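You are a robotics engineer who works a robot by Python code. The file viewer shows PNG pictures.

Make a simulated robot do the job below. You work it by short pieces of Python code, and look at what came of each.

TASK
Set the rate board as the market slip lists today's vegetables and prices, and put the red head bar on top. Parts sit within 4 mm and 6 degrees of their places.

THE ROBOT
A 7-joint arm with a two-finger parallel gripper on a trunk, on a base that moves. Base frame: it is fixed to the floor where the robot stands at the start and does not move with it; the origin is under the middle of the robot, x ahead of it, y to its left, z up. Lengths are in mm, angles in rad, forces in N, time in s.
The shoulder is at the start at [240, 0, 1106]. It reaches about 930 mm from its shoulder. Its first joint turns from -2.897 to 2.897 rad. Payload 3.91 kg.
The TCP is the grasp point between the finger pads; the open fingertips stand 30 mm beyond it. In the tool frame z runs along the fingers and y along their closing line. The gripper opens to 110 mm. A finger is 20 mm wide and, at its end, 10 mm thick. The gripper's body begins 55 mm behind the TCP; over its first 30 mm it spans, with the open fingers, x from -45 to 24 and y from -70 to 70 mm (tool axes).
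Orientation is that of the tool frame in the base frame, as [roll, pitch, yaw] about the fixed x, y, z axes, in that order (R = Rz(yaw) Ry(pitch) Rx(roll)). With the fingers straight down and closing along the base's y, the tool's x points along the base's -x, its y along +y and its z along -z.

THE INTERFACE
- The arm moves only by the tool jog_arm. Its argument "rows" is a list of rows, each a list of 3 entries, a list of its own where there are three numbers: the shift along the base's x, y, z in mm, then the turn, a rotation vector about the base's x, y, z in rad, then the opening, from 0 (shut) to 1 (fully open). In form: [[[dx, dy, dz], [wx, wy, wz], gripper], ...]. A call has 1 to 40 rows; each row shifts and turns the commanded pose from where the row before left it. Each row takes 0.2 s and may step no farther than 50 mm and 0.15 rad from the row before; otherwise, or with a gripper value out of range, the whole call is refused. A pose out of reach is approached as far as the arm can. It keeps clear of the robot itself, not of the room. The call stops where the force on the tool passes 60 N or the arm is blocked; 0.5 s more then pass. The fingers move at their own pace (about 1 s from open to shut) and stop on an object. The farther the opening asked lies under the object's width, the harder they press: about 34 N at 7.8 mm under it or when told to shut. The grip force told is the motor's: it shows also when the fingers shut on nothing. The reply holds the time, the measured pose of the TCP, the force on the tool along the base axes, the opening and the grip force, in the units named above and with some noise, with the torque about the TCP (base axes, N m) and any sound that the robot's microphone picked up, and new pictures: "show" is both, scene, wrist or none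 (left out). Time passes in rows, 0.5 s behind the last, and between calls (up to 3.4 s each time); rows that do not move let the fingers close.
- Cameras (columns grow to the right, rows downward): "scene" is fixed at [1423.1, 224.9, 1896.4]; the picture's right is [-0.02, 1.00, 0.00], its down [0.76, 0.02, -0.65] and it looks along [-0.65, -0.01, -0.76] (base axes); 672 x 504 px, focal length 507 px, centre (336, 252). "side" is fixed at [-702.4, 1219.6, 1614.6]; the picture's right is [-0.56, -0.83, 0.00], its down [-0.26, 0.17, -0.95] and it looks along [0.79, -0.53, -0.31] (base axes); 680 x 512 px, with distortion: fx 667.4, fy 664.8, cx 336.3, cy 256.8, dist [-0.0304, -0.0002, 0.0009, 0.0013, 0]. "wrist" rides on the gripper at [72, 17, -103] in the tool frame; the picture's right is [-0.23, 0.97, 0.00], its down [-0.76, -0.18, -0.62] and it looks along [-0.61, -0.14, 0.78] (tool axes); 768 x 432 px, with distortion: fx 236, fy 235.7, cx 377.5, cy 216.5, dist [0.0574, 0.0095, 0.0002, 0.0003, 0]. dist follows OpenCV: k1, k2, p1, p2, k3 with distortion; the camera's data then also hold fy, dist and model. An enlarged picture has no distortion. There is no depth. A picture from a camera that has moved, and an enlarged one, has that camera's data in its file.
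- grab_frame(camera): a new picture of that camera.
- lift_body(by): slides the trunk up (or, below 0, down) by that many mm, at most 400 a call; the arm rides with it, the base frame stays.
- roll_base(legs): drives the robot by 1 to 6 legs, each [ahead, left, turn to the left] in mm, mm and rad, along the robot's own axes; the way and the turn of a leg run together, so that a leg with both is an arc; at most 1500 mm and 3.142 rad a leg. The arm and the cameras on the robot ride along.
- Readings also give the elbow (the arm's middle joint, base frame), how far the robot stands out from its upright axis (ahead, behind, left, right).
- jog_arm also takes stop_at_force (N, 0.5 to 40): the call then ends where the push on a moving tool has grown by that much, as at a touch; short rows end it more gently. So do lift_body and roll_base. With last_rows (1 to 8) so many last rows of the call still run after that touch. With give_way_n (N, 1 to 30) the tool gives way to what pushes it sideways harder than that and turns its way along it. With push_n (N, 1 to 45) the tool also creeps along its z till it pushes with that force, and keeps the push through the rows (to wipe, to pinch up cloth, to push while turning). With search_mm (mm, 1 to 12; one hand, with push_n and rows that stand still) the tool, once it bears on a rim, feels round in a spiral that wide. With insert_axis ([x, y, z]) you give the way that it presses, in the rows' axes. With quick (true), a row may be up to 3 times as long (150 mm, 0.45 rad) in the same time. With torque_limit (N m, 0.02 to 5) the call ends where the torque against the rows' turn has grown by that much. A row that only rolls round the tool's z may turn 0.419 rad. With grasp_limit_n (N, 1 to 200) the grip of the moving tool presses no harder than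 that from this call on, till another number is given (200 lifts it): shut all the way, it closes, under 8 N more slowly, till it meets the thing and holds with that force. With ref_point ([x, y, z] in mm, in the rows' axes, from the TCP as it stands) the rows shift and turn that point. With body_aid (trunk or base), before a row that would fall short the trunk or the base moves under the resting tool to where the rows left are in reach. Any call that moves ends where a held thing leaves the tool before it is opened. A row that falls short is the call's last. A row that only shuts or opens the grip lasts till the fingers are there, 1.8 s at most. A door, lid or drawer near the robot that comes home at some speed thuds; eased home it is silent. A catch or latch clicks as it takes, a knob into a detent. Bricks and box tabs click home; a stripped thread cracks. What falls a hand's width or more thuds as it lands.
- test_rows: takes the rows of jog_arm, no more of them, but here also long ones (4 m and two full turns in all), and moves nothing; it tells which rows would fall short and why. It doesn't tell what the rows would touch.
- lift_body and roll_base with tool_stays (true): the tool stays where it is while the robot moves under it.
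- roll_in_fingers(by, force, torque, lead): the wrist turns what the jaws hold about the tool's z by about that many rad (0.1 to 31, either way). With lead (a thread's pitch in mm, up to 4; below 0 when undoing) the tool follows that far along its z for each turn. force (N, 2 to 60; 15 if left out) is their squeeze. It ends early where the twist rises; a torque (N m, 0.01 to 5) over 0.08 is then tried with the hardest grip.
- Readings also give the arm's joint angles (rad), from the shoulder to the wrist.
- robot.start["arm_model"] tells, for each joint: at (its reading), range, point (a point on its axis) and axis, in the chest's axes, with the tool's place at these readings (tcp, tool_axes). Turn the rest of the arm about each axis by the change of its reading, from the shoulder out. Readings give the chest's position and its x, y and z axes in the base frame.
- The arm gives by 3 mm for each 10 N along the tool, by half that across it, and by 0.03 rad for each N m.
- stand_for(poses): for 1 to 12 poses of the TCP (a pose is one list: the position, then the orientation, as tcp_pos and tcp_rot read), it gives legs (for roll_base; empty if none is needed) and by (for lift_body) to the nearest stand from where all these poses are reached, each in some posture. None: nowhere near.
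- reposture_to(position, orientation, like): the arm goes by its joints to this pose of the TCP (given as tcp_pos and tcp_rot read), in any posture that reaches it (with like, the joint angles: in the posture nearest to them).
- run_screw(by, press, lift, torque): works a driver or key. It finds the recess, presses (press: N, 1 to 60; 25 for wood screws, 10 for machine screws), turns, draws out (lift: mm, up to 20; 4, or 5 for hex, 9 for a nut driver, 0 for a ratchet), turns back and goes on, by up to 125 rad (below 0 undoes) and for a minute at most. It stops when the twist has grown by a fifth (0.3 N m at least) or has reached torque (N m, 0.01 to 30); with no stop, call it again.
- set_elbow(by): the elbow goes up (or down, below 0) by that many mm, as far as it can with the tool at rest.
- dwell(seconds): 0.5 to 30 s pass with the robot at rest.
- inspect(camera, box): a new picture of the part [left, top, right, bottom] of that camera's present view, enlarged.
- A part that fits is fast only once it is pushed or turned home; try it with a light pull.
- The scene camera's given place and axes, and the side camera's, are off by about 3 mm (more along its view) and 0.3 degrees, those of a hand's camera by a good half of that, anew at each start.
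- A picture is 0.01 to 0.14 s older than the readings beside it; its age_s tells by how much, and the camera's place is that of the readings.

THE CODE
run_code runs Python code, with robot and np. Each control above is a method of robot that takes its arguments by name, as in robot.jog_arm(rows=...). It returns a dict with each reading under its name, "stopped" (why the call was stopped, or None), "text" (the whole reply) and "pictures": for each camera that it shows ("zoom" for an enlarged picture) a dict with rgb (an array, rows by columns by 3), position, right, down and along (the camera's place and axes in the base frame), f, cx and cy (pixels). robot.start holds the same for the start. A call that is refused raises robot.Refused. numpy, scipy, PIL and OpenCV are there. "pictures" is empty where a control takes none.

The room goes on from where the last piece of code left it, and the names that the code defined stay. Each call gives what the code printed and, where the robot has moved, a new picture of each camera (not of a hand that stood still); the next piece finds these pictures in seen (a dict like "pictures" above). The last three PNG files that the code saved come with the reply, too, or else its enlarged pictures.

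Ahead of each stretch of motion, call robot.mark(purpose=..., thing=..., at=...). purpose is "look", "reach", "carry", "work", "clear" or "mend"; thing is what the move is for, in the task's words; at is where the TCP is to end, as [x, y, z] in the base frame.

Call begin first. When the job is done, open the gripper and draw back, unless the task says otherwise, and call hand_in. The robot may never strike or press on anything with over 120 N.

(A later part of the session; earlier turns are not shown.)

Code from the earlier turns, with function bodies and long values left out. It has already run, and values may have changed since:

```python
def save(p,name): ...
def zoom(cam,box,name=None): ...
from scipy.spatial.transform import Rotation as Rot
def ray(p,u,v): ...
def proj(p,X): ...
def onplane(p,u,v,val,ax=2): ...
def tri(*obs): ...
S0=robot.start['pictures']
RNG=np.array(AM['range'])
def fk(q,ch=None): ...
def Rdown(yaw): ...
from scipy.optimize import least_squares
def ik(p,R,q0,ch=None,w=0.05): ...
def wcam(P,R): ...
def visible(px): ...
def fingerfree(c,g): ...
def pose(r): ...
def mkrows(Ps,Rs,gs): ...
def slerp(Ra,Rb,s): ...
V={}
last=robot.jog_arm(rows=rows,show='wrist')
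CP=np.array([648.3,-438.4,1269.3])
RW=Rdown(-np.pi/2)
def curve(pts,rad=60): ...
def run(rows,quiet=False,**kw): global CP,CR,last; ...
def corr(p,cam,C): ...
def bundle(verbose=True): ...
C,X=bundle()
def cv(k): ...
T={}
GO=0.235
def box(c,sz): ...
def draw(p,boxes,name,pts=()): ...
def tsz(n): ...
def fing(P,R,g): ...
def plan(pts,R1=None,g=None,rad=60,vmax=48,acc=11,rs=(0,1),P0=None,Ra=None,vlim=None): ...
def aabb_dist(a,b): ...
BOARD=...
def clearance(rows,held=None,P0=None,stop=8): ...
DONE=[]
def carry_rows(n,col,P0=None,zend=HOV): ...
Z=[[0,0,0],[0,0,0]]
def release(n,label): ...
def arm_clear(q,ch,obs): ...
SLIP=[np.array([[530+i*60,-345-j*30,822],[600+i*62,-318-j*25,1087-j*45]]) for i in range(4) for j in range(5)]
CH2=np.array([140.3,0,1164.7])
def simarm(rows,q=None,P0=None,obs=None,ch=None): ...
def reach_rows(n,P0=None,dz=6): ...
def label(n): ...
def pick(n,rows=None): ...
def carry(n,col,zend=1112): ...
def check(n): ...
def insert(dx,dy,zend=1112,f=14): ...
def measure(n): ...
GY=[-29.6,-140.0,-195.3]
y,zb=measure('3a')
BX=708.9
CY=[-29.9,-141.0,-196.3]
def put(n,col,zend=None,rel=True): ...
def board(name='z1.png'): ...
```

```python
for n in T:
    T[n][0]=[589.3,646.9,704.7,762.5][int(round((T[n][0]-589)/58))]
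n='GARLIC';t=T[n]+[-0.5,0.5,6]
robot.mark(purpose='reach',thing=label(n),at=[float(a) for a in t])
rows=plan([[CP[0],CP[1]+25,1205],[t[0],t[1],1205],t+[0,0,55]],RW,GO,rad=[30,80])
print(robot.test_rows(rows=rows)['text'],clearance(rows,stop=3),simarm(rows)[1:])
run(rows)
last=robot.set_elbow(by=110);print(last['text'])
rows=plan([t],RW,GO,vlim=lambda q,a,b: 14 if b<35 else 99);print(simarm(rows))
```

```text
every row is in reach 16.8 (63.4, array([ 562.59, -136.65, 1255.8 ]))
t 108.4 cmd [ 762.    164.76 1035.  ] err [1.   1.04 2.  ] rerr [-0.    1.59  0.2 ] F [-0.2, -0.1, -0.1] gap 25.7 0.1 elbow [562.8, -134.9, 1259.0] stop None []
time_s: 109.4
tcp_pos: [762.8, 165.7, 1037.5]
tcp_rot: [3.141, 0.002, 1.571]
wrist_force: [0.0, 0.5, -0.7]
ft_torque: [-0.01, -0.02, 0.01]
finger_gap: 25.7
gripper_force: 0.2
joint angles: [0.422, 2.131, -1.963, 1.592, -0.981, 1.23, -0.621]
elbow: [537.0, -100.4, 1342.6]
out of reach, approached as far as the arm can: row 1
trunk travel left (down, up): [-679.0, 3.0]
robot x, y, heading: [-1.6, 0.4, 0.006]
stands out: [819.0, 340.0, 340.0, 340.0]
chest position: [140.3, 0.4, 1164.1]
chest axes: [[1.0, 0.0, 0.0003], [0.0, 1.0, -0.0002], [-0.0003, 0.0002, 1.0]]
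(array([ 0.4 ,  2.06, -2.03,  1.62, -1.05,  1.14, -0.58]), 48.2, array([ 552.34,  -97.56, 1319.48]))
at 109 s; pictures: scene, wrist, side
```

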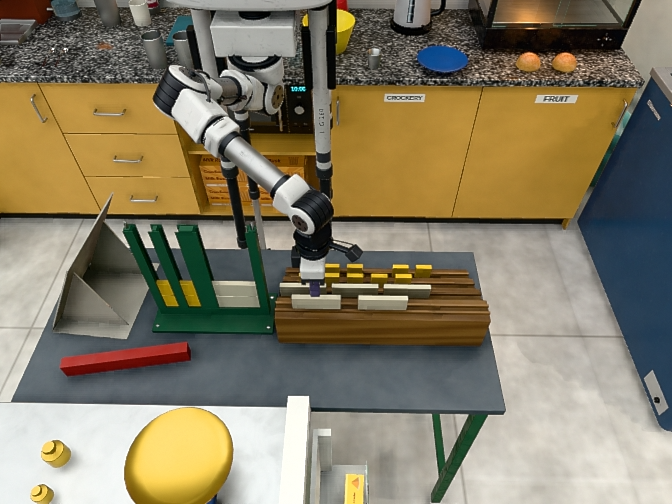

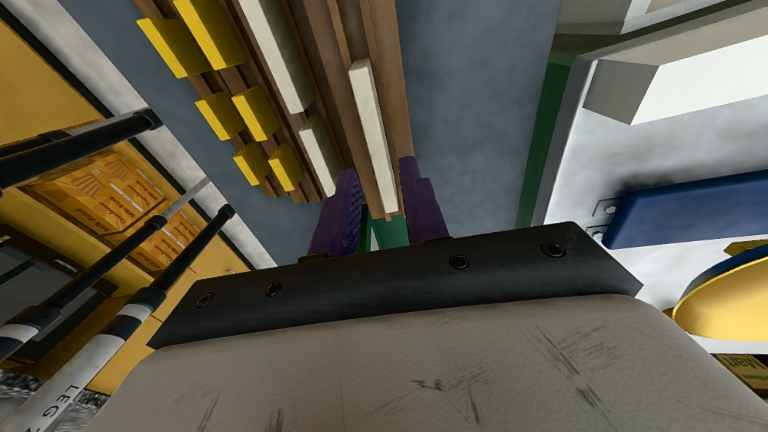

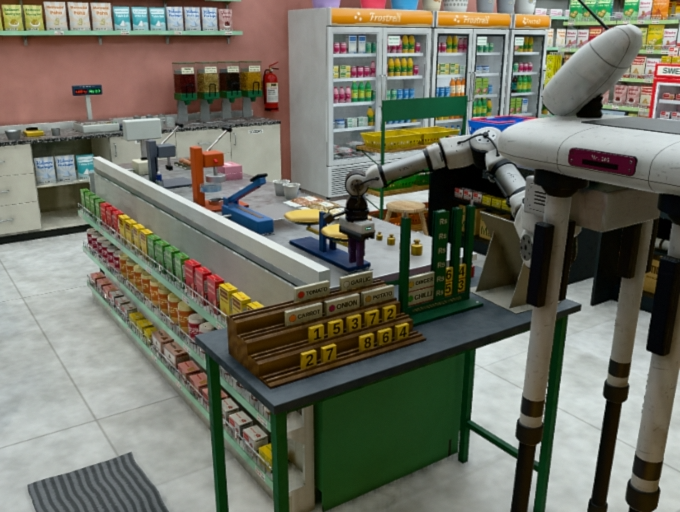

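```python
CP=CP+[0.4,0.5,1.5]
def grab(n):
    t=T[n]+[-0.5,0.5,6]
    run(plan([t],RW,GO,vlim=lambda q,a,b: 14 if b<35 else 99)+[Z+[0.0]])
    print('arm clear',round(arm_clear(np.array(last['joint angles']),CH2,BOARD+SLIP),1),last['joint angles'])
    assert not last['stopped'] and 9<last['finger_gap']<13.5
grab('GARLIC')
p=zoom('side',[300,110,540,290],'z2.png')
put('GARLIC',0);print(last['joint angles'])
p=board()
for n in T:
    if n in DONE+['CARROT','1','8']: continue
    rr=reach_rows(n);print(n,len(rr),clearance(rr,stop=3),simarm(rr)[1:])
```

```text
t 111.6 cmd [762.   164.76 980.  ] err [-0.1  -1.26 -1.7 ] rerr [-0.    1.59  0.2 ] F [1.9, -0.5, 0.2] gap 11.2 34.0 elbow [559.2, -119.2, 1280.8] stop None []
arm clear 36.6 [0.457, 1.929, -1.88, 1.621, -1.21, 1.265, -0.52]
every row is in reach 32.0
t 115.5 cmd [ 708.9  -29.9 1193. ] err [-1.7 -0.3 -1.2] rerr [-2.    1.59  0.2 ] F [0.6, -0.4, -0.6] gap 11.2 34.0 elbow [445.6, -261.7, 1300.2] stop None []
measured y -28.3 bottom z 1143.8 colour [218. 213. 182.]
t 119.2 cmd [ 709.38  -31.31 1112.  ] err [-0.98  0.31 -1.7 ] rerr [-0.    1.59  0.2 ] F [-1.1, 3.1, 0.9] gap 11.1 33.9 elbow [449.4, -278.2, 1262.2] stop None []
t 121.2 cmd [ 709.38  -31.31 1190.  ] err [-0.78 -0.99  0.2 ] rerr [-0.    1.59  0.2 ] F [0.8, -0.1, 0.0] gap 25.8 0.1 elbow [448.3, -263.2, 1299.2] stop None ['heard: thud']
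[1.002, 1.927, -1.265, 1.719, -1.162, 1.801, -0.75]
4a 19 20.7 (67.6, array([ 538.12, -201.39, 1204.63]))
6a 20 20.7 (53.5, array([ 569.51, -140.88, 1215.86]))
7a 19 20.7 (28.6, array([ 599.68,   29.95, 1192.94]))
2a 20 20.7 (48.5, array([ 590.69,   87.43, 1185.33]))
2b 17 20.7 (26.7, array([ 539.73, -198.54, 1206.74]))
7b 18 20.8 (40.4, array([ 568.19, -144.46, 1214.36]))
3b 17 20.7 (22.1, array([ 587.99,  -90.69, 1206.33]))
5b 18 20.6 (23.3, array([ 598.33,  -33.25, 1204.14]))
POTATO 16 20.7 (-8.3, array([ 545.11, -189.69, 1208.91]))
ONION 17 20.4 (8.7, array([ 588.78,  -84.93, 1211.51]))
TOMATO 17 20.5 (21.4, array([ 598.73,   -7.54, 1212.84]))
at 121 s; pictures: scene, wrist, side, z2.png, z1.png
```

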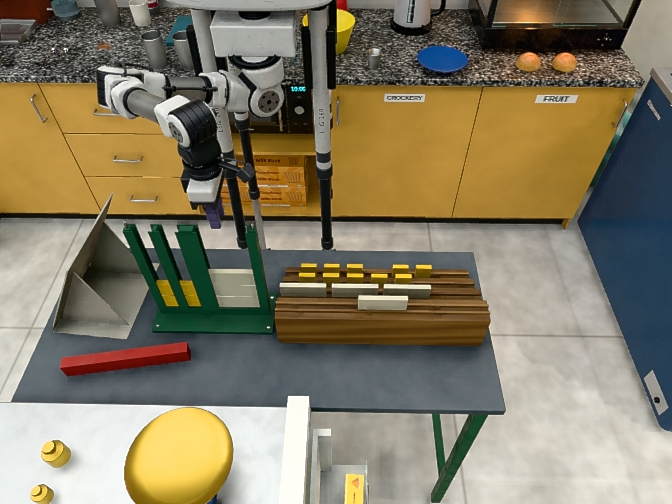

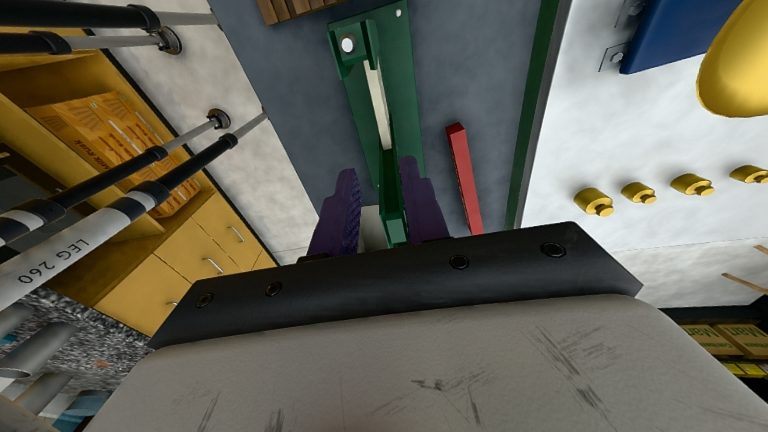

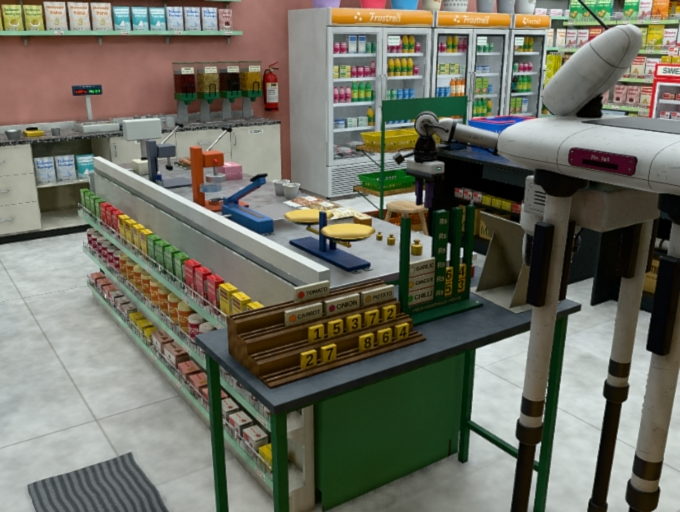

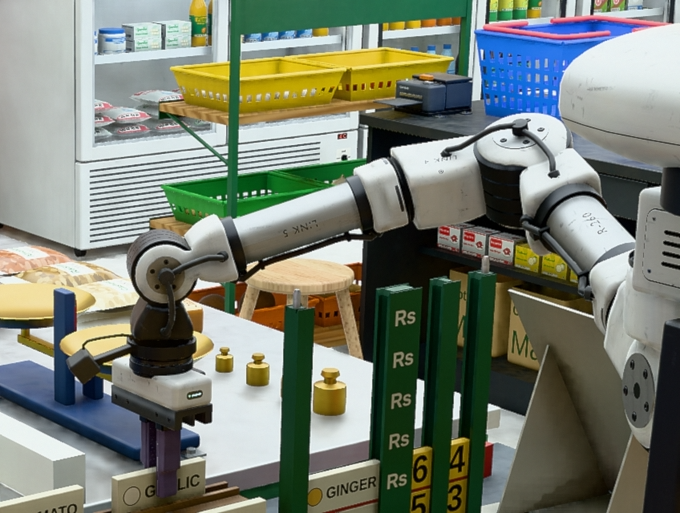

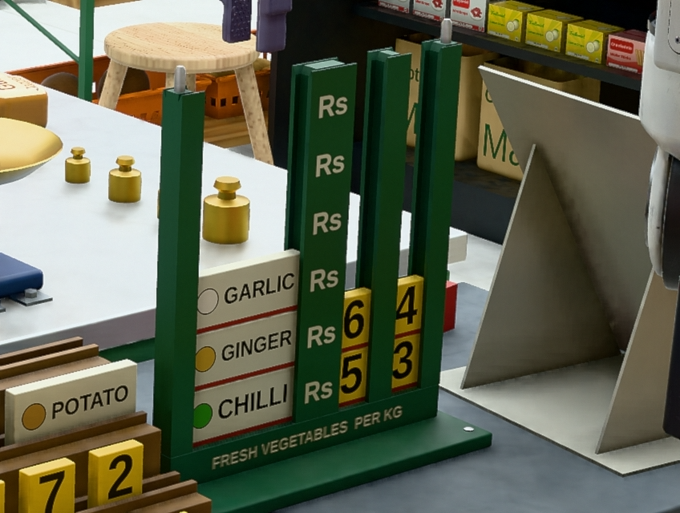

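```python
CP=CP-[0.7,0.4,1.1]
pick('7a');put('7a',1)
pick('5b');put('5b',2)
p=board()
# how high can the elbow go above POTATO, and what clearance results
def ik_elbow(P,ez,q,ch=None,R=None):
    ch=CH2 if ch is None else ch;R=RW if R is None else R
    def f(q):
        p,Rm,pts=fk(q,ch);return np.r_[(p-P),Rot.from_matrix(Rm@R.T).as_rotvec()*300,(pts[3][2]-ez)*0.02]
    return least_squares(f,np.clip(q,RNG[:,0]+.04,RNG[:,1]-.04),bounds=(RNG[:,0]+.03,RNG[:,1]-.03)).x
qg=np.array([0.457,1.929,-1.88,1.621,-1.21,1.265,-0.52])
for n in ['POTATO','ONION','TOMATO','3b','2b']:
    print(n,[(int(fk(q,CH2)[2][3][2]),round(arm_clear(q,CH2,BOARD))) for ez in (1180,1210,1250,1290,1330,1400) for q in [ik_elbow(T[n]+[0,0,6],ez,qg)]])
for dz in (40,60,80,100): print(dz,round(arm_clear(ik_elbow(T['POTATO']+[0,0,6+dz],1215+dz/2,qg),CH2,BOARD)))
```

```text
7a every row is in reach 20.7 (28.6, array([ 599.67,   29.98, 1193.04]))
t 126.1 cmd [588.8  374.62 878.6 ] err [0.9  1.08 0.4 ] rerr [-0.    3.59  0.2 ] F [-1.7, 0.4, 0.2] gap 10.8 33.5 elbow [598.1, 30.5, 1183.4] stop None []
arm clear 23.0 [0.016, 1.648, -1.845, 1.735, -1.534, 1.288, 0.131] [139.6, 0.1, 1164.3]
every row is in reach 22.7
t 130.8 cmd [ 708.9 -141.  1193. ] err [0.9 0.4 0.2] rerr [-0.    1.59  0.2 ] F [-0.1, 0.0, 0.8] gap 10.8 34.5 elbow [401.1, -293.5, 1294.5] stop None []
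measured y -141.36 bottom z 1141.9 colour [228. 184.  23.]
t 134.4 cmd [ 708.34 -139.5  1112.  ] err [ 0.46  1.4  -0.5 ] rerr [-0.    1.59  0.2 ] F [-0.8, 0.4, -0.3] gap 10.8 34.1 elbow [397.5, -312.0, 1256.6] stop None []
t 136.5 cmd [ 708.34 -139.5  1190.  ] err [ 0.76  1.1  -1.5 ] rerr [-0.    1.59  0.2 ] F [0.4, 0.1, 0.8] gap 25.7 0.1 elbow [402.0, -295.1, 1293.8] stop None ['heard: thud']
5b every row is in reach 20.9 (28.5, array([ 597.28,  -30.32, 1214.65]))
t 141.5 cmd [646.4 314.7 912.6] err [-0.1 -0.1 -1.6] rerr [-0.    3.59  0.2 ] F [-0.2, -0.6, 0.1] gap 11.3 34.5 elbow [597.6, -31.0, 1201.1] stop None []
arm clear 21.5 [0.188, 1.693, -1.799, 1.744, -1.485, 1.326, -0.04] [140.2, 0.2, 1163.9]
every row is in reach 22.3
t 146.3 cmd [ 708.9 -196.3 1193. ] err [ 0.7 -1.   1.3] rerr [-0.    1.59  0.2 ] F [-0.5, 0.3, -0.2] gap 11.3 33.0 elbow [386.5, -309.4, 1281.6] stop None []
measured y -196.09 bottom z 1144.9 colour [229. 186.  24.]
t 149.9 cmd [ 708.42 -195.86 1114.  ] err [-0.22  0.06  0.4 ] rerr [-0.    3.59  0.2 ] F [-0.2, 0.5, 0.6] gap 11.3 34.1 elbow [376.5, -321.4, 1263.0] stop None []
t 151.8 cmd [ 708.42 -195.86 1190.  ] err [-0.32  2.36 -0.8 ] rerr [-0.    1.59  0.2 ] F [0.3, 0.2, -0.2] gap 26.1 0.2 elbow [378.0, -305.7, 1296.4] stop None ['heard: thud']
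POTATO [(1180, -11), (1210, -9), (1250, -3), (1289, 5), (1329, 15), (1341, 18)]
ONION [(1179, -2), (1210, 8), (1249, 29), (1289, 56), (1329, 87), (1339, 95)]
TOMATO [(1180, -1), (1210, 19), (1249, 52), (1289, 89), (1330, 130), (1334, 135)]
3b [(1180, 15), (1210, 23), (1249, 37), (1290, 60), (1329, 89), (1338, 97)]
2b [(1180, 26), (1210, 26), (1250, 28), (1289, 32), (1330, 38), (1341, 40)]
40 16
60 32
80 49
100 66
at 152 s; pictures: scene, wrist, side, z1.png
```

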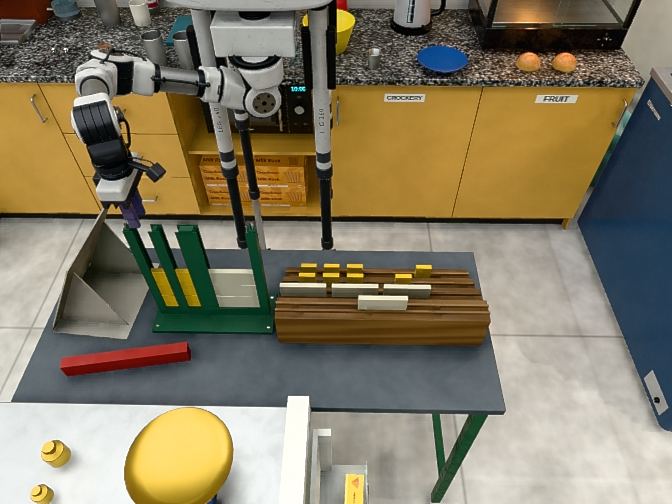

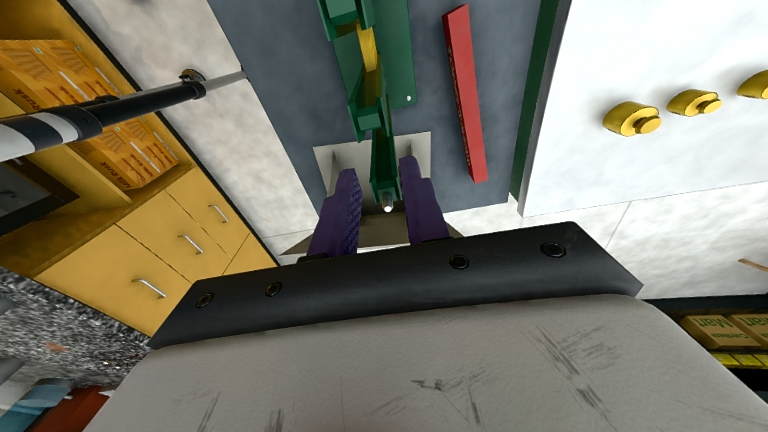

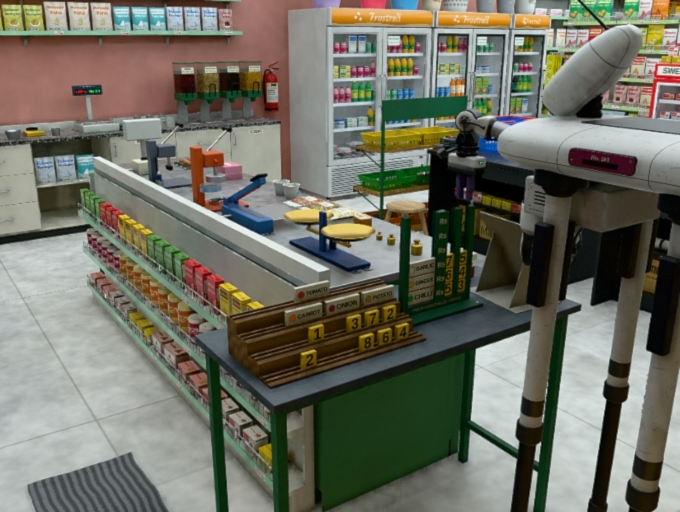

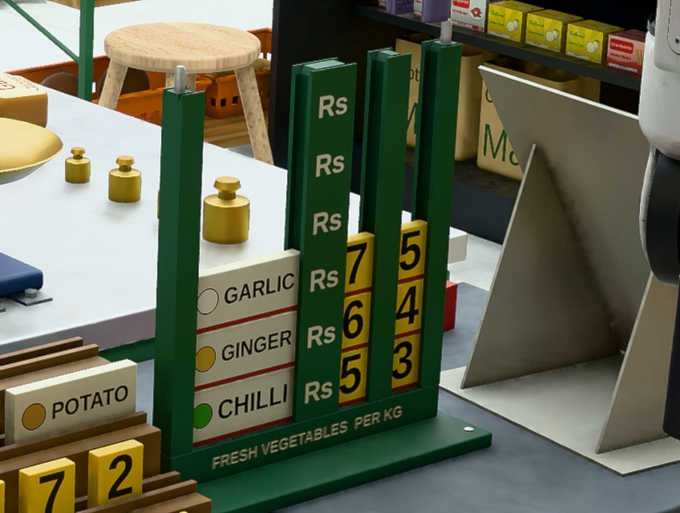

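```python
for xx in (770,790,810): print([onplane(cv('sc4'),u,v,xx,0)-[763.5,463.2,1025] for u,v in[(258,136),(250,72),(263,12)]])
for dy in (0,15,22,28):
    print(dy,[(int(fk(q,CH2)[2][3][2]),round(arm_clear(q,CH2,BOARD))) for ez in (1210,1250,1280,1310) for q in [ik_elbow(T['POTATO']+[0,dy,6],ez,qg)]])
```

```text
[array([  6.5 , -43.57,  50.31]), array([  6.5 , -51.31,  84.74]), array([  6.5 , -51.54, 115.6 ])]
[array([ 26.5 , -49.53,  75.46]), array([ 26.5 , -57.04, 108.83]), array([ 26.5 , -57.26, 138.75])]
[array([ 46.5, -55.5, 100.6]), array([ 46.5 , -62.76, 132.92]), array([ 46.5 , -62.98, 161.9 ])]
0 [(1210, -9), (1250, -3), (1279, 3), (1309, 10)]
15 [(1210, -2), (1250, 4), (1279, 10), (1310, 18)]
22 [(1210, 2), (1250, 8), (1279, 14), (1310, 22)]
28 [(1210, 6), (1250, 12), (1279, 18), (1310, 26)]
at 152 s; pictures: none, as the robot has not moved
```

```python
def pick_high(n,dy=0,h=50,by=85):
    t=T[n]+[-0.5,0.5+dy,6]
    robot.mark(purpose='reach',thing=label(n),at=[float(a) for a in t])
    if t[1]<230: rows=plan([[CP[0],CP[1]+25,1205],[t[0],t[1],1205],t+[0,0,h]],RW,GO,rad=[30,80])
    else: rows=plan([[CP[0],CP[1]+25,1205],[t[0],t[1],1205],t+[0,0,h]],RW,GO,rad=[30,170])
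    tr=robot.test_rows(rows=rows)['text'];s=simarm(rows);cl=clearance(rows,stop=3);print(tr,cl,s[1:]);assert 'every' in tr and s[1]>25 and cl>12
    run(rows);assert not last['stopped']
    by=min(by,1338-last['elbow'][2])
    r=robot.set_elbow(by=float(by));print('elbow',r['elbow'],r['stopped'])
    run(plan([t],RW,GO,acc=14)+[Z+[0.0]])
    print('arm clear',round(arm_clear(np.array(last['joint angles']),CH2,BOARD+SLIP),1),last['joint angles'])
    assert not last['stopped'] and 9<last['finger_gap']<13.5
pick_high('POTATO',24,48,110)
p=zoom('scene',[200,170,360,290],'z1.png');p=zoom('side',[340,160,480,265],'z2.png')
```

```text
every row is in reach 15.7 (34.8, array([ 547.3 , -166.37, 1259.13]))
t 155.8 cmd [704.2  153.99 994.  ] err [0.2  0.81 0.  ] rerr [-2.    3.59  0.2 ] F [-0.4, 0.3, 0.0] gap 26.1 0.1 elbow [551.9, -170.5, 1239.0] stop None []
elbow [530.9, -125.9, 1342.6] None
t 158.9 cmd [704.2  153.99 946.  ] err [ 0.    0.41 -0.7 ] rerr [-0.    3.59  0.2 ] F [-1.1, -0.2, 0.3] gap 11.2 33.7 elbow [548.6, -147.3, 1272.4] stop None []
arm clear 16.4 [0.541, 1.913, -1.88, 1.85, -1.304, 1.196, -0.368]
at 159 s; pictures: scene, wrist, side, z1.png, z2.png
```

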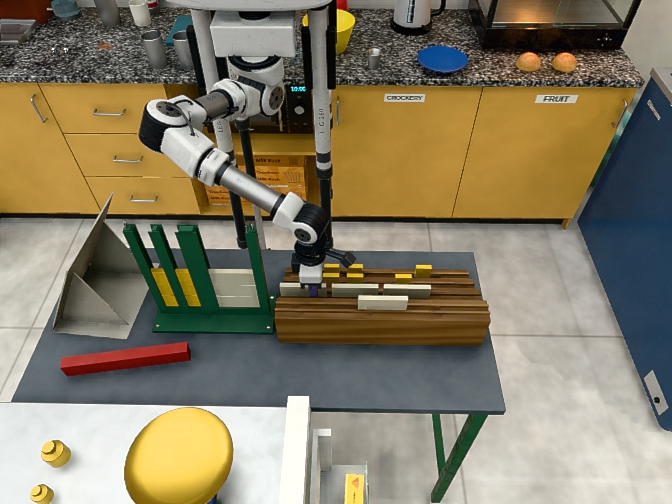

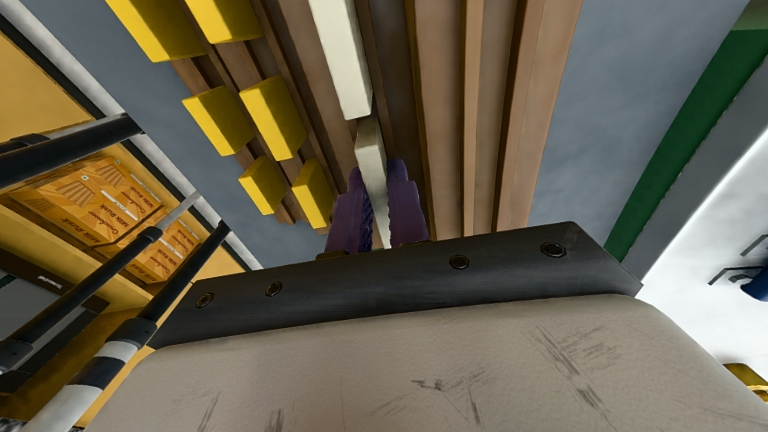

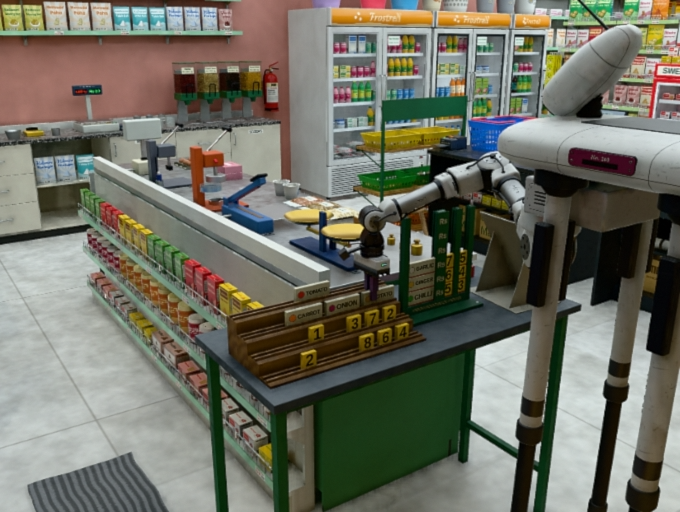

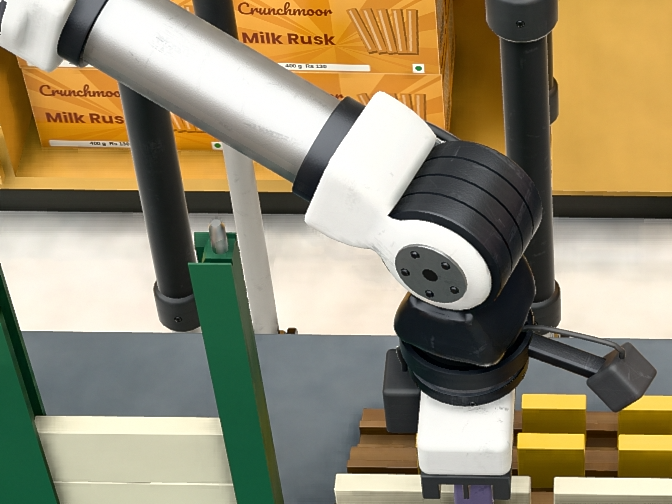

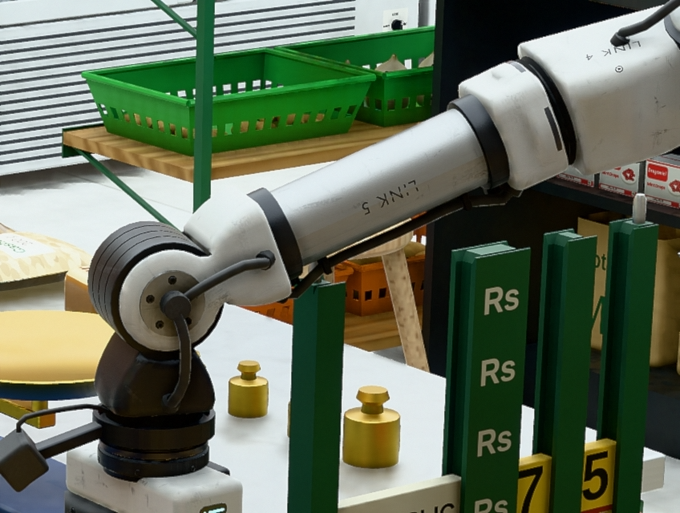

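```python
def put(n,col,zend=None,rel=True,dy=0,f=14):
    global CP
    zend=zend or (1114 if col==2 else 1112);off=np.array([0,dy,0.])
    robot.mark(purpose='carry',thing=label(n),at=[BX,CY[col]+dy,zend])
    rows=carry_rows(n,col,CP-off);tr=robot.test_rows(rows=rows)['text'];cl=clearance(rows,n,CP-off);print(tr,cl)
    assert 'every row' in tr and cl>12
    run(rows);assert not last['stopped'] and last['finger_gap']>9
    CP=CP-off
    try: y,zb=measure(n)
    finally: CP=CP+off
    e=np.array(last['tcp_pos'])-CP
    assert abs(y-GY[col])<4 and abs(zb-1142.5)<4
    insert(float(-0.4*e[0]-0.2),float(GY[col]-y+0.35*e[1]),zend,f)
    if rel:
        assert not last['stopped'] and np.linalg.norm(last['wrist_force'])<10
        release(n,label(n))
put('POTATO',0,dy=24)
p=board()
```

```text
every row is in reach 28.7
t 163.0 cmd [ 708.9   -5.9 1193. ] err [ 2.   1.  -0.1] rerr [-2.    3.59  0.2 ] F [0.0, 0.1, -0.8] gap 11.2 33.6 elbow [461.7, -248.5, 1302.5] stop None []
measured y -30.36 bottom z 1143.8 colour [221. 215. 187.]
t 166.7 cmd [ 707.9    -4.79 1112.  ] err [-0.6  -0.51  0.4 ] rerr [-0.    3.59  0.2 ] F [0.9, 0.1, -0.4] gap 11.1 33.0 elbow [463.1, -266.1, 1266.9] stop None []
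t 168.7 cmd [ 707.9    -4.79 1190.  ] err [-0.6  -0.61  1.3 ] rerr [-0.    3.59  0.2 ] F [1.7, -0.2, -0.4] gap 26.3 0.0 elbow [461.7, -252.9, 1302.1] stop None []
at 169 s; pictures: scene, wrist, side, z1.png
```

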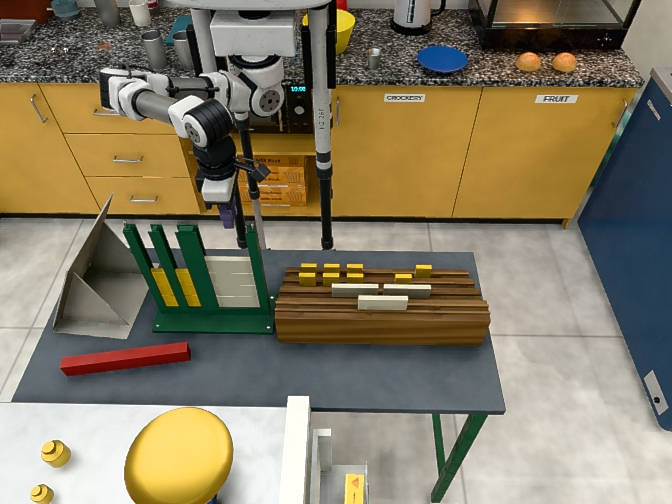

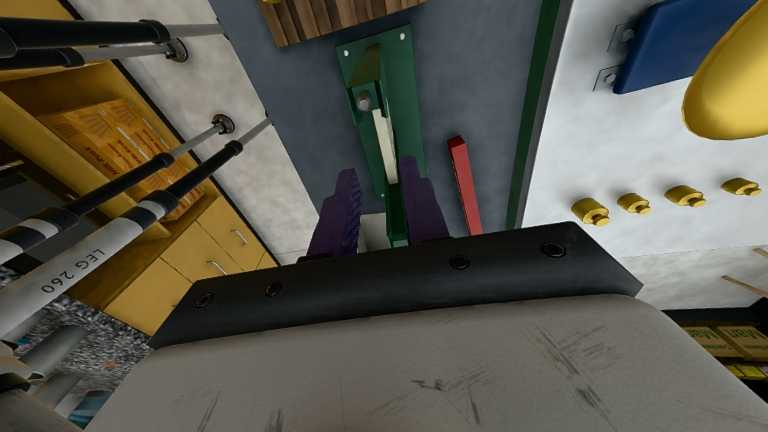

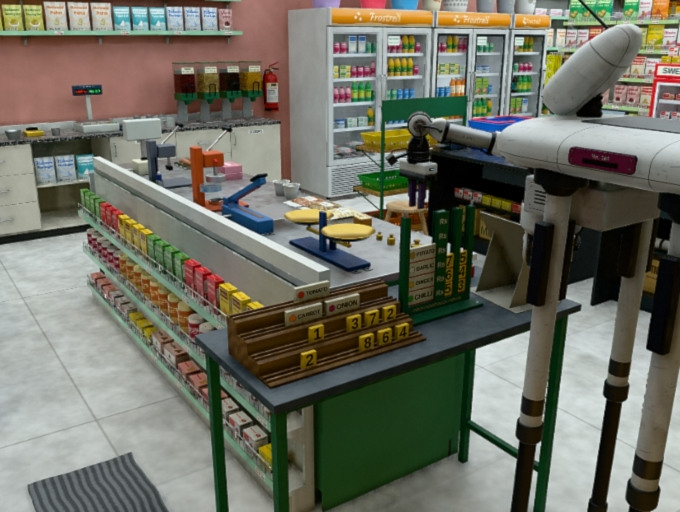

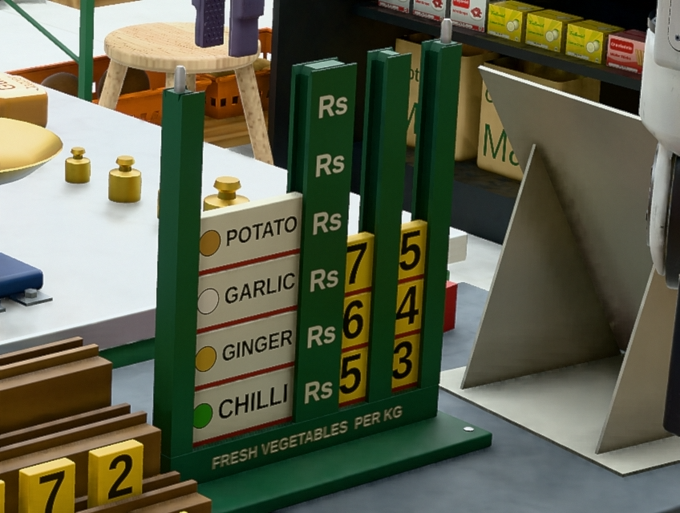

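```python
pick('2b');put('2b',1)
pick('7b');put('7b',2)
p=board()
for n in T:
    if n in DONE+['CARROT','1','8']: continue
    rr=reach_rows(n);print(n,len(rr),clearance(rr,stop=3),simarm(rr)[1:])
```

```text
2b every row is in reach 16.1 (26.6, array([ 539.63, -199.32, 1203.65]))
t 173.2 cmd [646.4  135.44 912.6 ] err [ 0.8   1.36 -0.6 ] rerr [-0.    3.59  0.2 ] F [-0.4, 0.2, -0.8] gap 11.1 33.8 elbow [535.0, -200.4, 1187.7] stop None []
arm clear 25.3 [0.691, 1.649, -1.745, 2.056, -1.578, 1.381, -0.211] [140.3, 0.3, 1163.1]
every row is in reach 38.7
t 177.6 cmd [ 708.9 -141.  1193. ] err [ 0.2  1.2 -1.3] rerr [-0.    3.59  0.2 ] F [0.1, -0.6, -0.6] gap 11.1 34.6 elbow [402.4, -298.3, 1294.4] stop None []
measured y -141.66 bottom z 1141.9 colour [227. 183.  22.]
t 181.4 cmd [ 708.62 -138.92 1112.  ] err [-0.22  0.62  1.2 ] rerr [-1.    4.59  1.2 ] F [-3.3, -3.1, 1.8] gap 11.1 34.2 elbow [398.8, -313.0, 1255.5] stop None []
t 183.8 cmd [ 708.62 -138.92 1190.  ] err [ 0.98 -0.08  0.2 ] rerr [ 0.    4.59 -0.8 ] F [-0.8, -0.3, -0.2] gap 25.7 0.1 elbow [402.3, -297.1, 1294.6] stop None []
7b every row is in reach 21.0 (43.8, array([ 567.73, -140.4 , 1227.33]))
t 188.9 cmd [646.4  195.22 912.6 ] err [ 0.2   1.28 -0.6 ] rerr [-1.99  7.59 -1.8 ] F [-1.4, -0.1, 0.7] gap 10.5 33.3 elbow [568.6, -149.1, 1191.7] stop None []
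arm clear 34.7 [0.522, 1.662, -1.754, 1.974, -1.553, 1.368, -0.127] [141.0, -0.1, 1164.1]
every row is in reach 25.8
t 193.7 cmd [ 708.9 -196.3 1193. ] err [ 0.1  0.5 -0.5] rerr [-0.    0.59  0.2 ] F [0.7, -0.1, 0.8] gap 10.5 33.5 elbow [385.7, -311.4, 1278.3] stop None []
measured y -196.87 bottom z 1141.5 colour [226. 183.  22.]
t 197.3 cmd [ 708.66 -194.55 1114.  ] err [ 0.94  0.25 -0.9 ] rerr [-0.    0.59  0.2 ] F [-0.2, -0.7, -0.2] gap 10.5 33.7 elbow [373.4, -323.3, 1257.0] stop None []
t 199.1 cmd [ 708.66 -194.55 1190.  ] err [1.64 0.85 0.  ] rerr [2.   0.59 0.2 ] F [-0.6, -0.6, 0.1] gap 25.8 0.1 elbow [379.2, -308.7, 1294.1] stop None []
4a 22 16.9 (70.5, array([ 540.78, -186.09, 1241.68]))
6a 23 16.9 (58.2, array([ 569.01, -127.92, 1244.91]))
2a 24 16.9 (62.5, array([ 587.69,   93.17, 1203.2 ]))
3b 21 16.9 (28.7, array([ 586.22,  -83.6 , 1229.48]))
ONION 20 16.9 (18.3, array([ 586.75,  -80.14, 1230.98]))
TOMATO 20 17.0 (32.1, array([ 596.72,   -5.07, 1226.2 ]))
at 199 s; pictures: scene, wrist, side, z1.png
```

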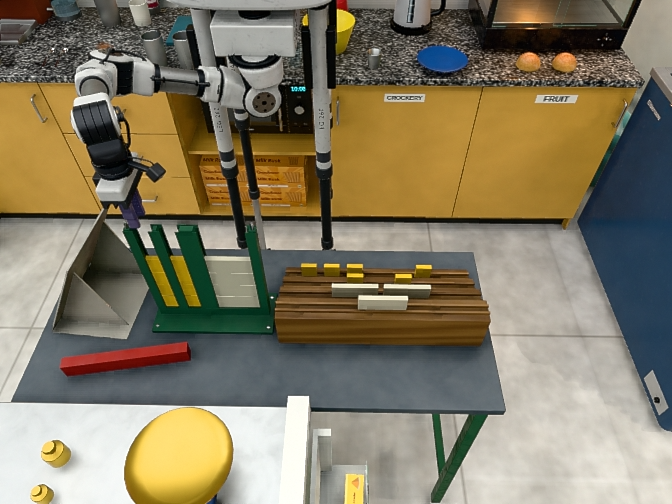

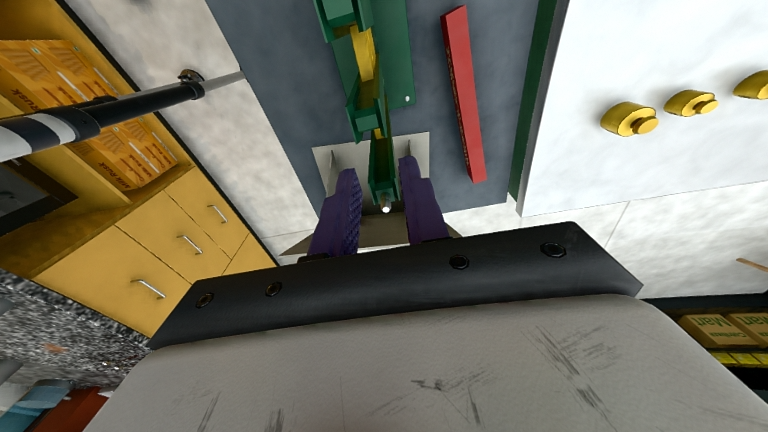

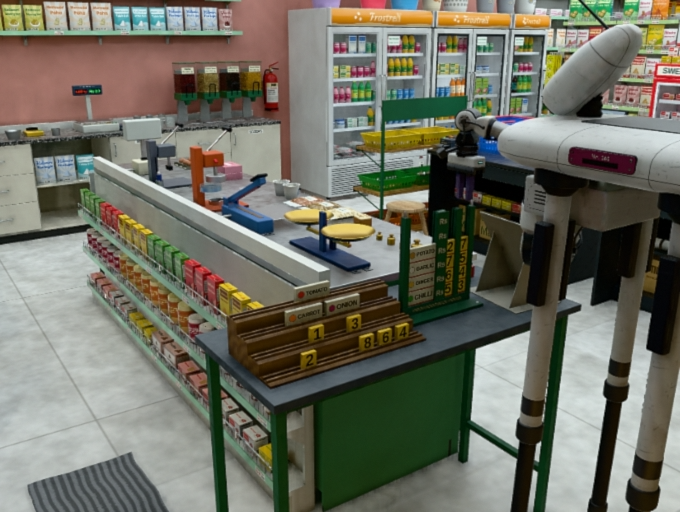

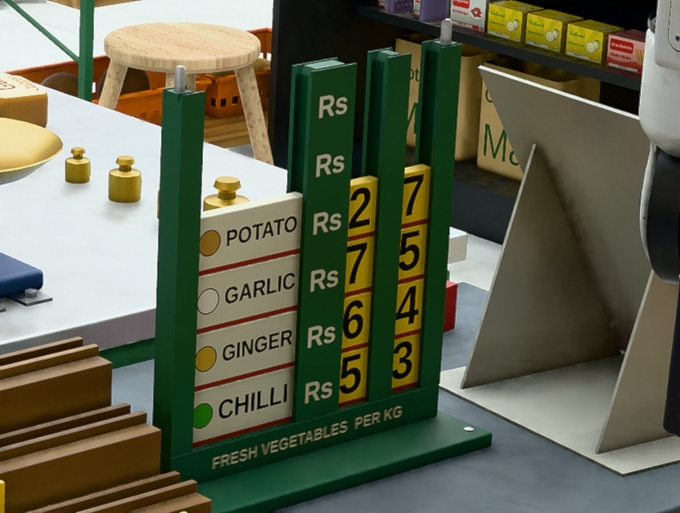

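```python
CP=CP+[0.4,0.4,0]
pick('TOMATO');put('TOMATO',0,1100)
pick('3b');put('3b',1,1106)
pick('6a');put('6a',2)
p=board();V['st5']=corr(zoom('scene',[115,210,275,330],'z2.png'),'scene',C)
```

```text
TOMATO every row is in reach 17.3 (32.0, array([ 596.73,   -5.08, 1226.15]))
t 204.2 cmd [762.   314.06 980.  ] err [ 1.5  -0.46 -1.7 ] rerr [-0.    0.59  0.2 ] F [-0.1, -0.1, -0.8] gap 11.2 33.5 elbow [599.7, -6.6, 1213.2] stop None []
arm clear 23.6 [0.117, 1.728, -1.719, 1.332, -1.382, 1.466, -0.377] [140.4, -0.5, 1164.8]
every row is in reach 31.5
t 208.2 cmd [ 708.9  -29.9 1193. ] err [-0.8  0.4  0.4] rerr [-0.    0.59  0.2 ] F [0.1, -0.5, -1.3] gap 11.1 33.6 elbow [449.9, -263.3, 1300.2] stop None []
measured y -28.19 bottom z 1142.9 colour [222. 215. 186.]
t 212.4 cmd [ 709.02  -31.17 1100.  ] err [-0.22  0.67 -0.4 ] rerr [-0.    0.59  0.2 ] F [-0.1, -0.1, -0.2] gap 11.1 34.3 elbow [451.1, -281.4, 1256.1] stop None []
t 214.6 cmd [ 709.02  -31.17 1190.  ] err [ 0.08 -0.03 -1.1 ] rerr [-0.    0.59  0.2 ] F [-0.7, 0.5, 0.9] gap 26.0 0.1 elbow [445.8, -262.5, 1296.6] stop None []
3b every row is in reach 20.7 (21.5, array([ 588.08,  -91.18, 1204.45]))
t 219.0 cmd [646.4  255.12 912.6 ] err [ 0.8  -0.42  0.5 ] rerr [-0.    0.59  0.2 ] F [-0.3, -0.8, 0.3] gap 10.8 33.7 elbow [588.0, -94.2, 1193.0] stop None []
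arm clear 17.6 [0.36, 1.667, -1.765, 1.878, -1.538, 1.36, -0.066] [140.4, -0.5, 1165.3]
every row is in reach 24.2
t 223.4 cmd [ 708.9 -141.  1193. ] err [ 0.2 -0.6 -0.4] rerr [-0.    0.59  0.2 ] F [-0.5, -0.4, -0.8] gap 10.8 33.9 elbow [404.6, -300.5, 1283.2] stop None []
measured y -140.83 bottom z 1142.7 colour [232. 186.  24.]
t 227.4 cmd [ 708.62 -140.38 1106.  ] err [-1.22 -1.72 -1.4 ] rerr [-0.    0.59  0.2 ] F [0.1, 0.4, -0.1] gap 10.8 34.1 elbow [393.0, -313.5, 1256.5] stop None []
t 229.2 cmd [ 708.62 -140.38 1190.  ] err [-0.42  0.78 -0.6 ] rerr [-0.    0.59  0.2 ] F [0.3, -0.1, -0.5] gap 26.0 0.0 elbow [399.5, -297.2, 1297.1] stop None []
6a every row is in reach 24.8 (56.7, array([ 569.29, -131.31, 1237.96]))
t 234.6 cmd [588.8  195.28 878.6 ] err [ 0.8   0.62 -1.8 ] rerr [-2.    2.59 -0.8 ] F [-1.5, 0.4, 0.4] gap 11.2 33.6 elbow [567.3, -151.5, 1180.2] stop None []
arm clear 46.2 [0.527, 1.634, -1.841, 2.133, -1.658, 1.311, 0.037] [140.6, 1.4, 1165.4]
every row is in reach 25.6
t 239.7 cmd [ 708.9 -196.3 1193. ] err [ 0.7 -0.9  0.2] rerr [-2.   -0.59 -0.8 ] F [-0.9, 0.1, -0.6] gap 11.1 34.0 elbow [387.0, -308.2, 1284.8] stop None []
measured y -197.84 bottom z 1144.1 colour [225. 182.  22.]
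t 243.3 cmd [ 708.42 -194.08 1114.  ] err [ 0.48 -0.52  0.6 ] rerr [-1.   -0.59 -0.8 ] F [-0.7, 0.9, 0.8] gap 11.1 34.2 elbow [373.6, -320.5, 1262.4] stop None []
t 245.1 cmd [ 708.42 -194.08 1190.  ] err [ 1.38  0.98 -0.3 ] rerr [-1.   -0.59 -0.8 ] F [-0.2, -0.1, 1.1] gap 25.9 0.0 elbow [375.4, -304.0, 1297.6] stop None []
at 245 s; pictures: scene, wrist, side, z1.png, z2.png
```

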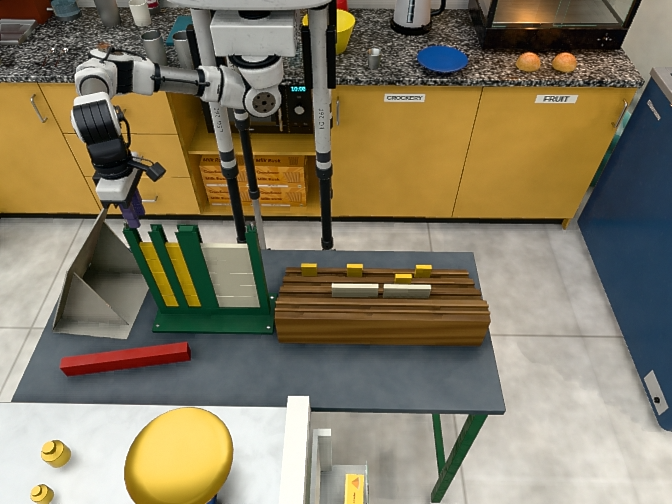

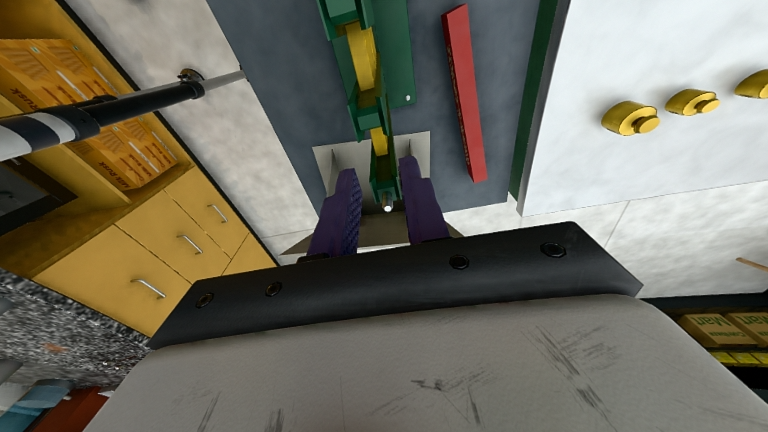

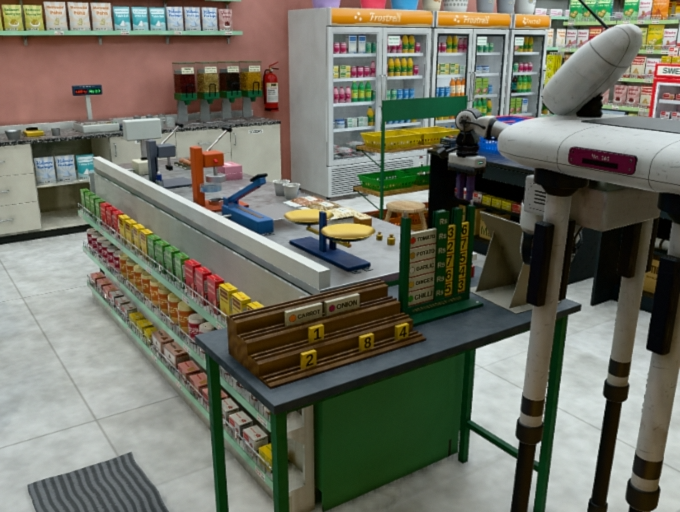

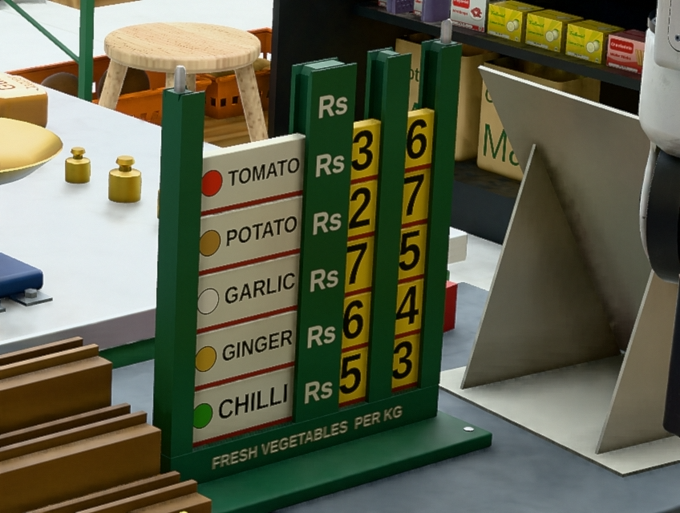

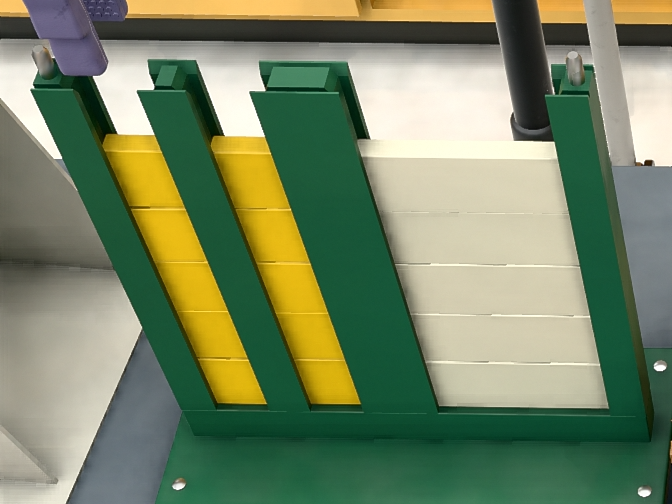

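```python
zs5=[onplane(V['st5'],u,v,702.4,0)[2] for u,v in [(460,141),(245,137),(135,135)]];print(zs5)
ZS=float(np.mean(zs5))+51+2.0;assert 1132<ZS<1140
pick_high('ONION',0,50,75);put('ONION',0,ZS)
pick('4a');put('4a',1,ZS)
pick('2a');put('2a',2,ZS)
p=board()
V['barw']=zoom('wrist',[300,0,640,191],'z2.png');V['bars']=zoom('scene',[52,305,202,417],'z3.png')
```

```text
[np.float64(1082.895119490842), np.float64(1084.3193867576695), np.float64(1085.0127404122427)]
every row is in reach 17.3 (51.6, array([ 579.58,  -81.97, 1259.66]))
t 249.2 cmd [704.2  252.54 996.  ] err [ 1.9   1.16 -1.3 ] rerr [-2.   -0.59 -0.8 ] F [0.4, 0.1, -0.3] gap 25.9 0.0 elbow [587.6, -86.8, 1229.4] stop None []
elbow [570.3, -65.6, 1297.0] None
t 252.1 cmd [704.2  252.54 946.  ] err [ 0.3   1.56 -0.3 ] rerr [-2.    0.59 -0.8 ] F [-1.3, -0.5, -0.2] gap 10.8 33.6 elbow [581.7, -67.4, 1262.0] stop None []
arm clear 35.3 [0.293, 1.868, -1.883, 1.693, -1.299, 1.241, -0.265]
every row is in reach 22.7
t 256.2 cmd [ 708.9  -29.9 1193. ] err [-0.1 -0.2  0.5] rerr [-2.    0.59 -0.8 ] F [-0.3, 0.3, -0.6] gap 10.7 34.2 elbow [448.3, -264.1, 1305.5] stop None []
measured y -30.34 bottom z 1142.5 colour [221. 214. 187.]
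t 258.8 cmd [ 708.74  -29.23 1137.08] err [0.46 0.33 1.12] rerr [-2.    0.59 -0.8 ] F [-4.6, 0.4, 0.8] gap 10.7 33.7 elbow [449.9, -269.9, 1280.4] stop None []
t 260.7 cmd [ 708.74  -29.23 1190.  ] err [0.86 0.33 1.  ] rerr [-2.    0.59 -0.8 ] F [-0.9, 0.6, -0.7] gap 26.0 0.0 elbow [450.0, -261.6, 1307.4] stop None []
4a every row is in reach 20.7 (68.0, array([ 538.58, -199.69, 1209.44]))
t 265.6 cmd [588.8  135.74 878.6 ] err [0.4  0.56 1.  ] rerr [1.   1.59 0.2 ] F [-3.3, 0.0, 0.1] gap 10.9 33.9 elbow [536.3, -207.3, 1171.8] stop None []
arm clear 67.3 [0.714, 1.613, -1.831, 2.217, -1.691, 1.337, -0.061] [139.9, 0.5, 1165.1]
every row is in reach 38.9
t 270.2 cmd [ 708.9 -141.  1193. ] err [ 1.3 -0.6  1.1] rerr [ 1.   -0.41  0.2 ] F [0.1, -0.2, -0.3] gap 10.9 33.2 elbow [405.2, -298.4, 1280.7] stop None []
measured y -142.66 bottom z 1141.4 colour [228. 184.  22.]
t 272.9 cmd [ 708.18 -138.55 1137.08] err [ 0.42 -0.75  2.12] rerr [ 2.   -0.59  1.2 ] F [-3.9, 1.1, 0.9] gap 10.9 33.9 elbow [398.9, -308.5, 1272.3] stop None []
t 275.1 cmd [ 708.18 -138.55 1190.  ] err [1.22 0.15 0.3 ] rerr [ 2.   -0.59  1.2 ] F [0.8, -0.5, 0.1] gap 25.8 0.1 elbow [399.1, -297.0, 1296.4] stop None []
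2a every row is in reach 20.9 (57.5, array([ 588.81,   91.2 , 1197.42]))
t 280.5 cmd [588.8  434.59 878.6 ] err [-0.5   1.01  0.2 ] rerr [2.   1.59 1.21] F [-1.0, -0.5, 0.0] gap 10.8 34.3 elbow [594.5, 84.7, 1174.6] stop None []
arm clear 40.7 [-0.141, 1.621, -1.829, 1.552, -1.511, 1.311, 0.108] [141.2, 0.1, 1164.7]
every row is in reach 25.9
t 285.6 cmd [ 708.9 -196.3 1193. ] err [ 0.1  0.3 -1.5] rerr [ 2.   -0.59  1.2 ] F [0.4, 0.0, 0.2] gap 10.8 34.3 elbow [384.5, -309.6, 1283.0] stop None []
measured y -196.01 bottom z 1142.4 colour [229. 186.  23.]
t 288.2 cmd [ 708.66 -195.49 1137.08] err [ 0.04  0.19 -2.08] rerr [2.   1.59 1.21] F [-2.2, -0.5, 1.2] gap 10.8 34.1 elbow [375.9, -319.9, 1268.7] stop None []
t 290.1 cmd [ 708.66 -195.49 1190.  ] err [ 0.04 -0.01 -1.1 ] rerr [2.   1.59 1.21] F [0.8, 0.1, 0.0] gap 25.6 0.1 elbow [380.9, -308.3, 1295.7] stop None []
at 290 s; pictures: scene, wrist, side, z1.png, z2.png, z3.png
```

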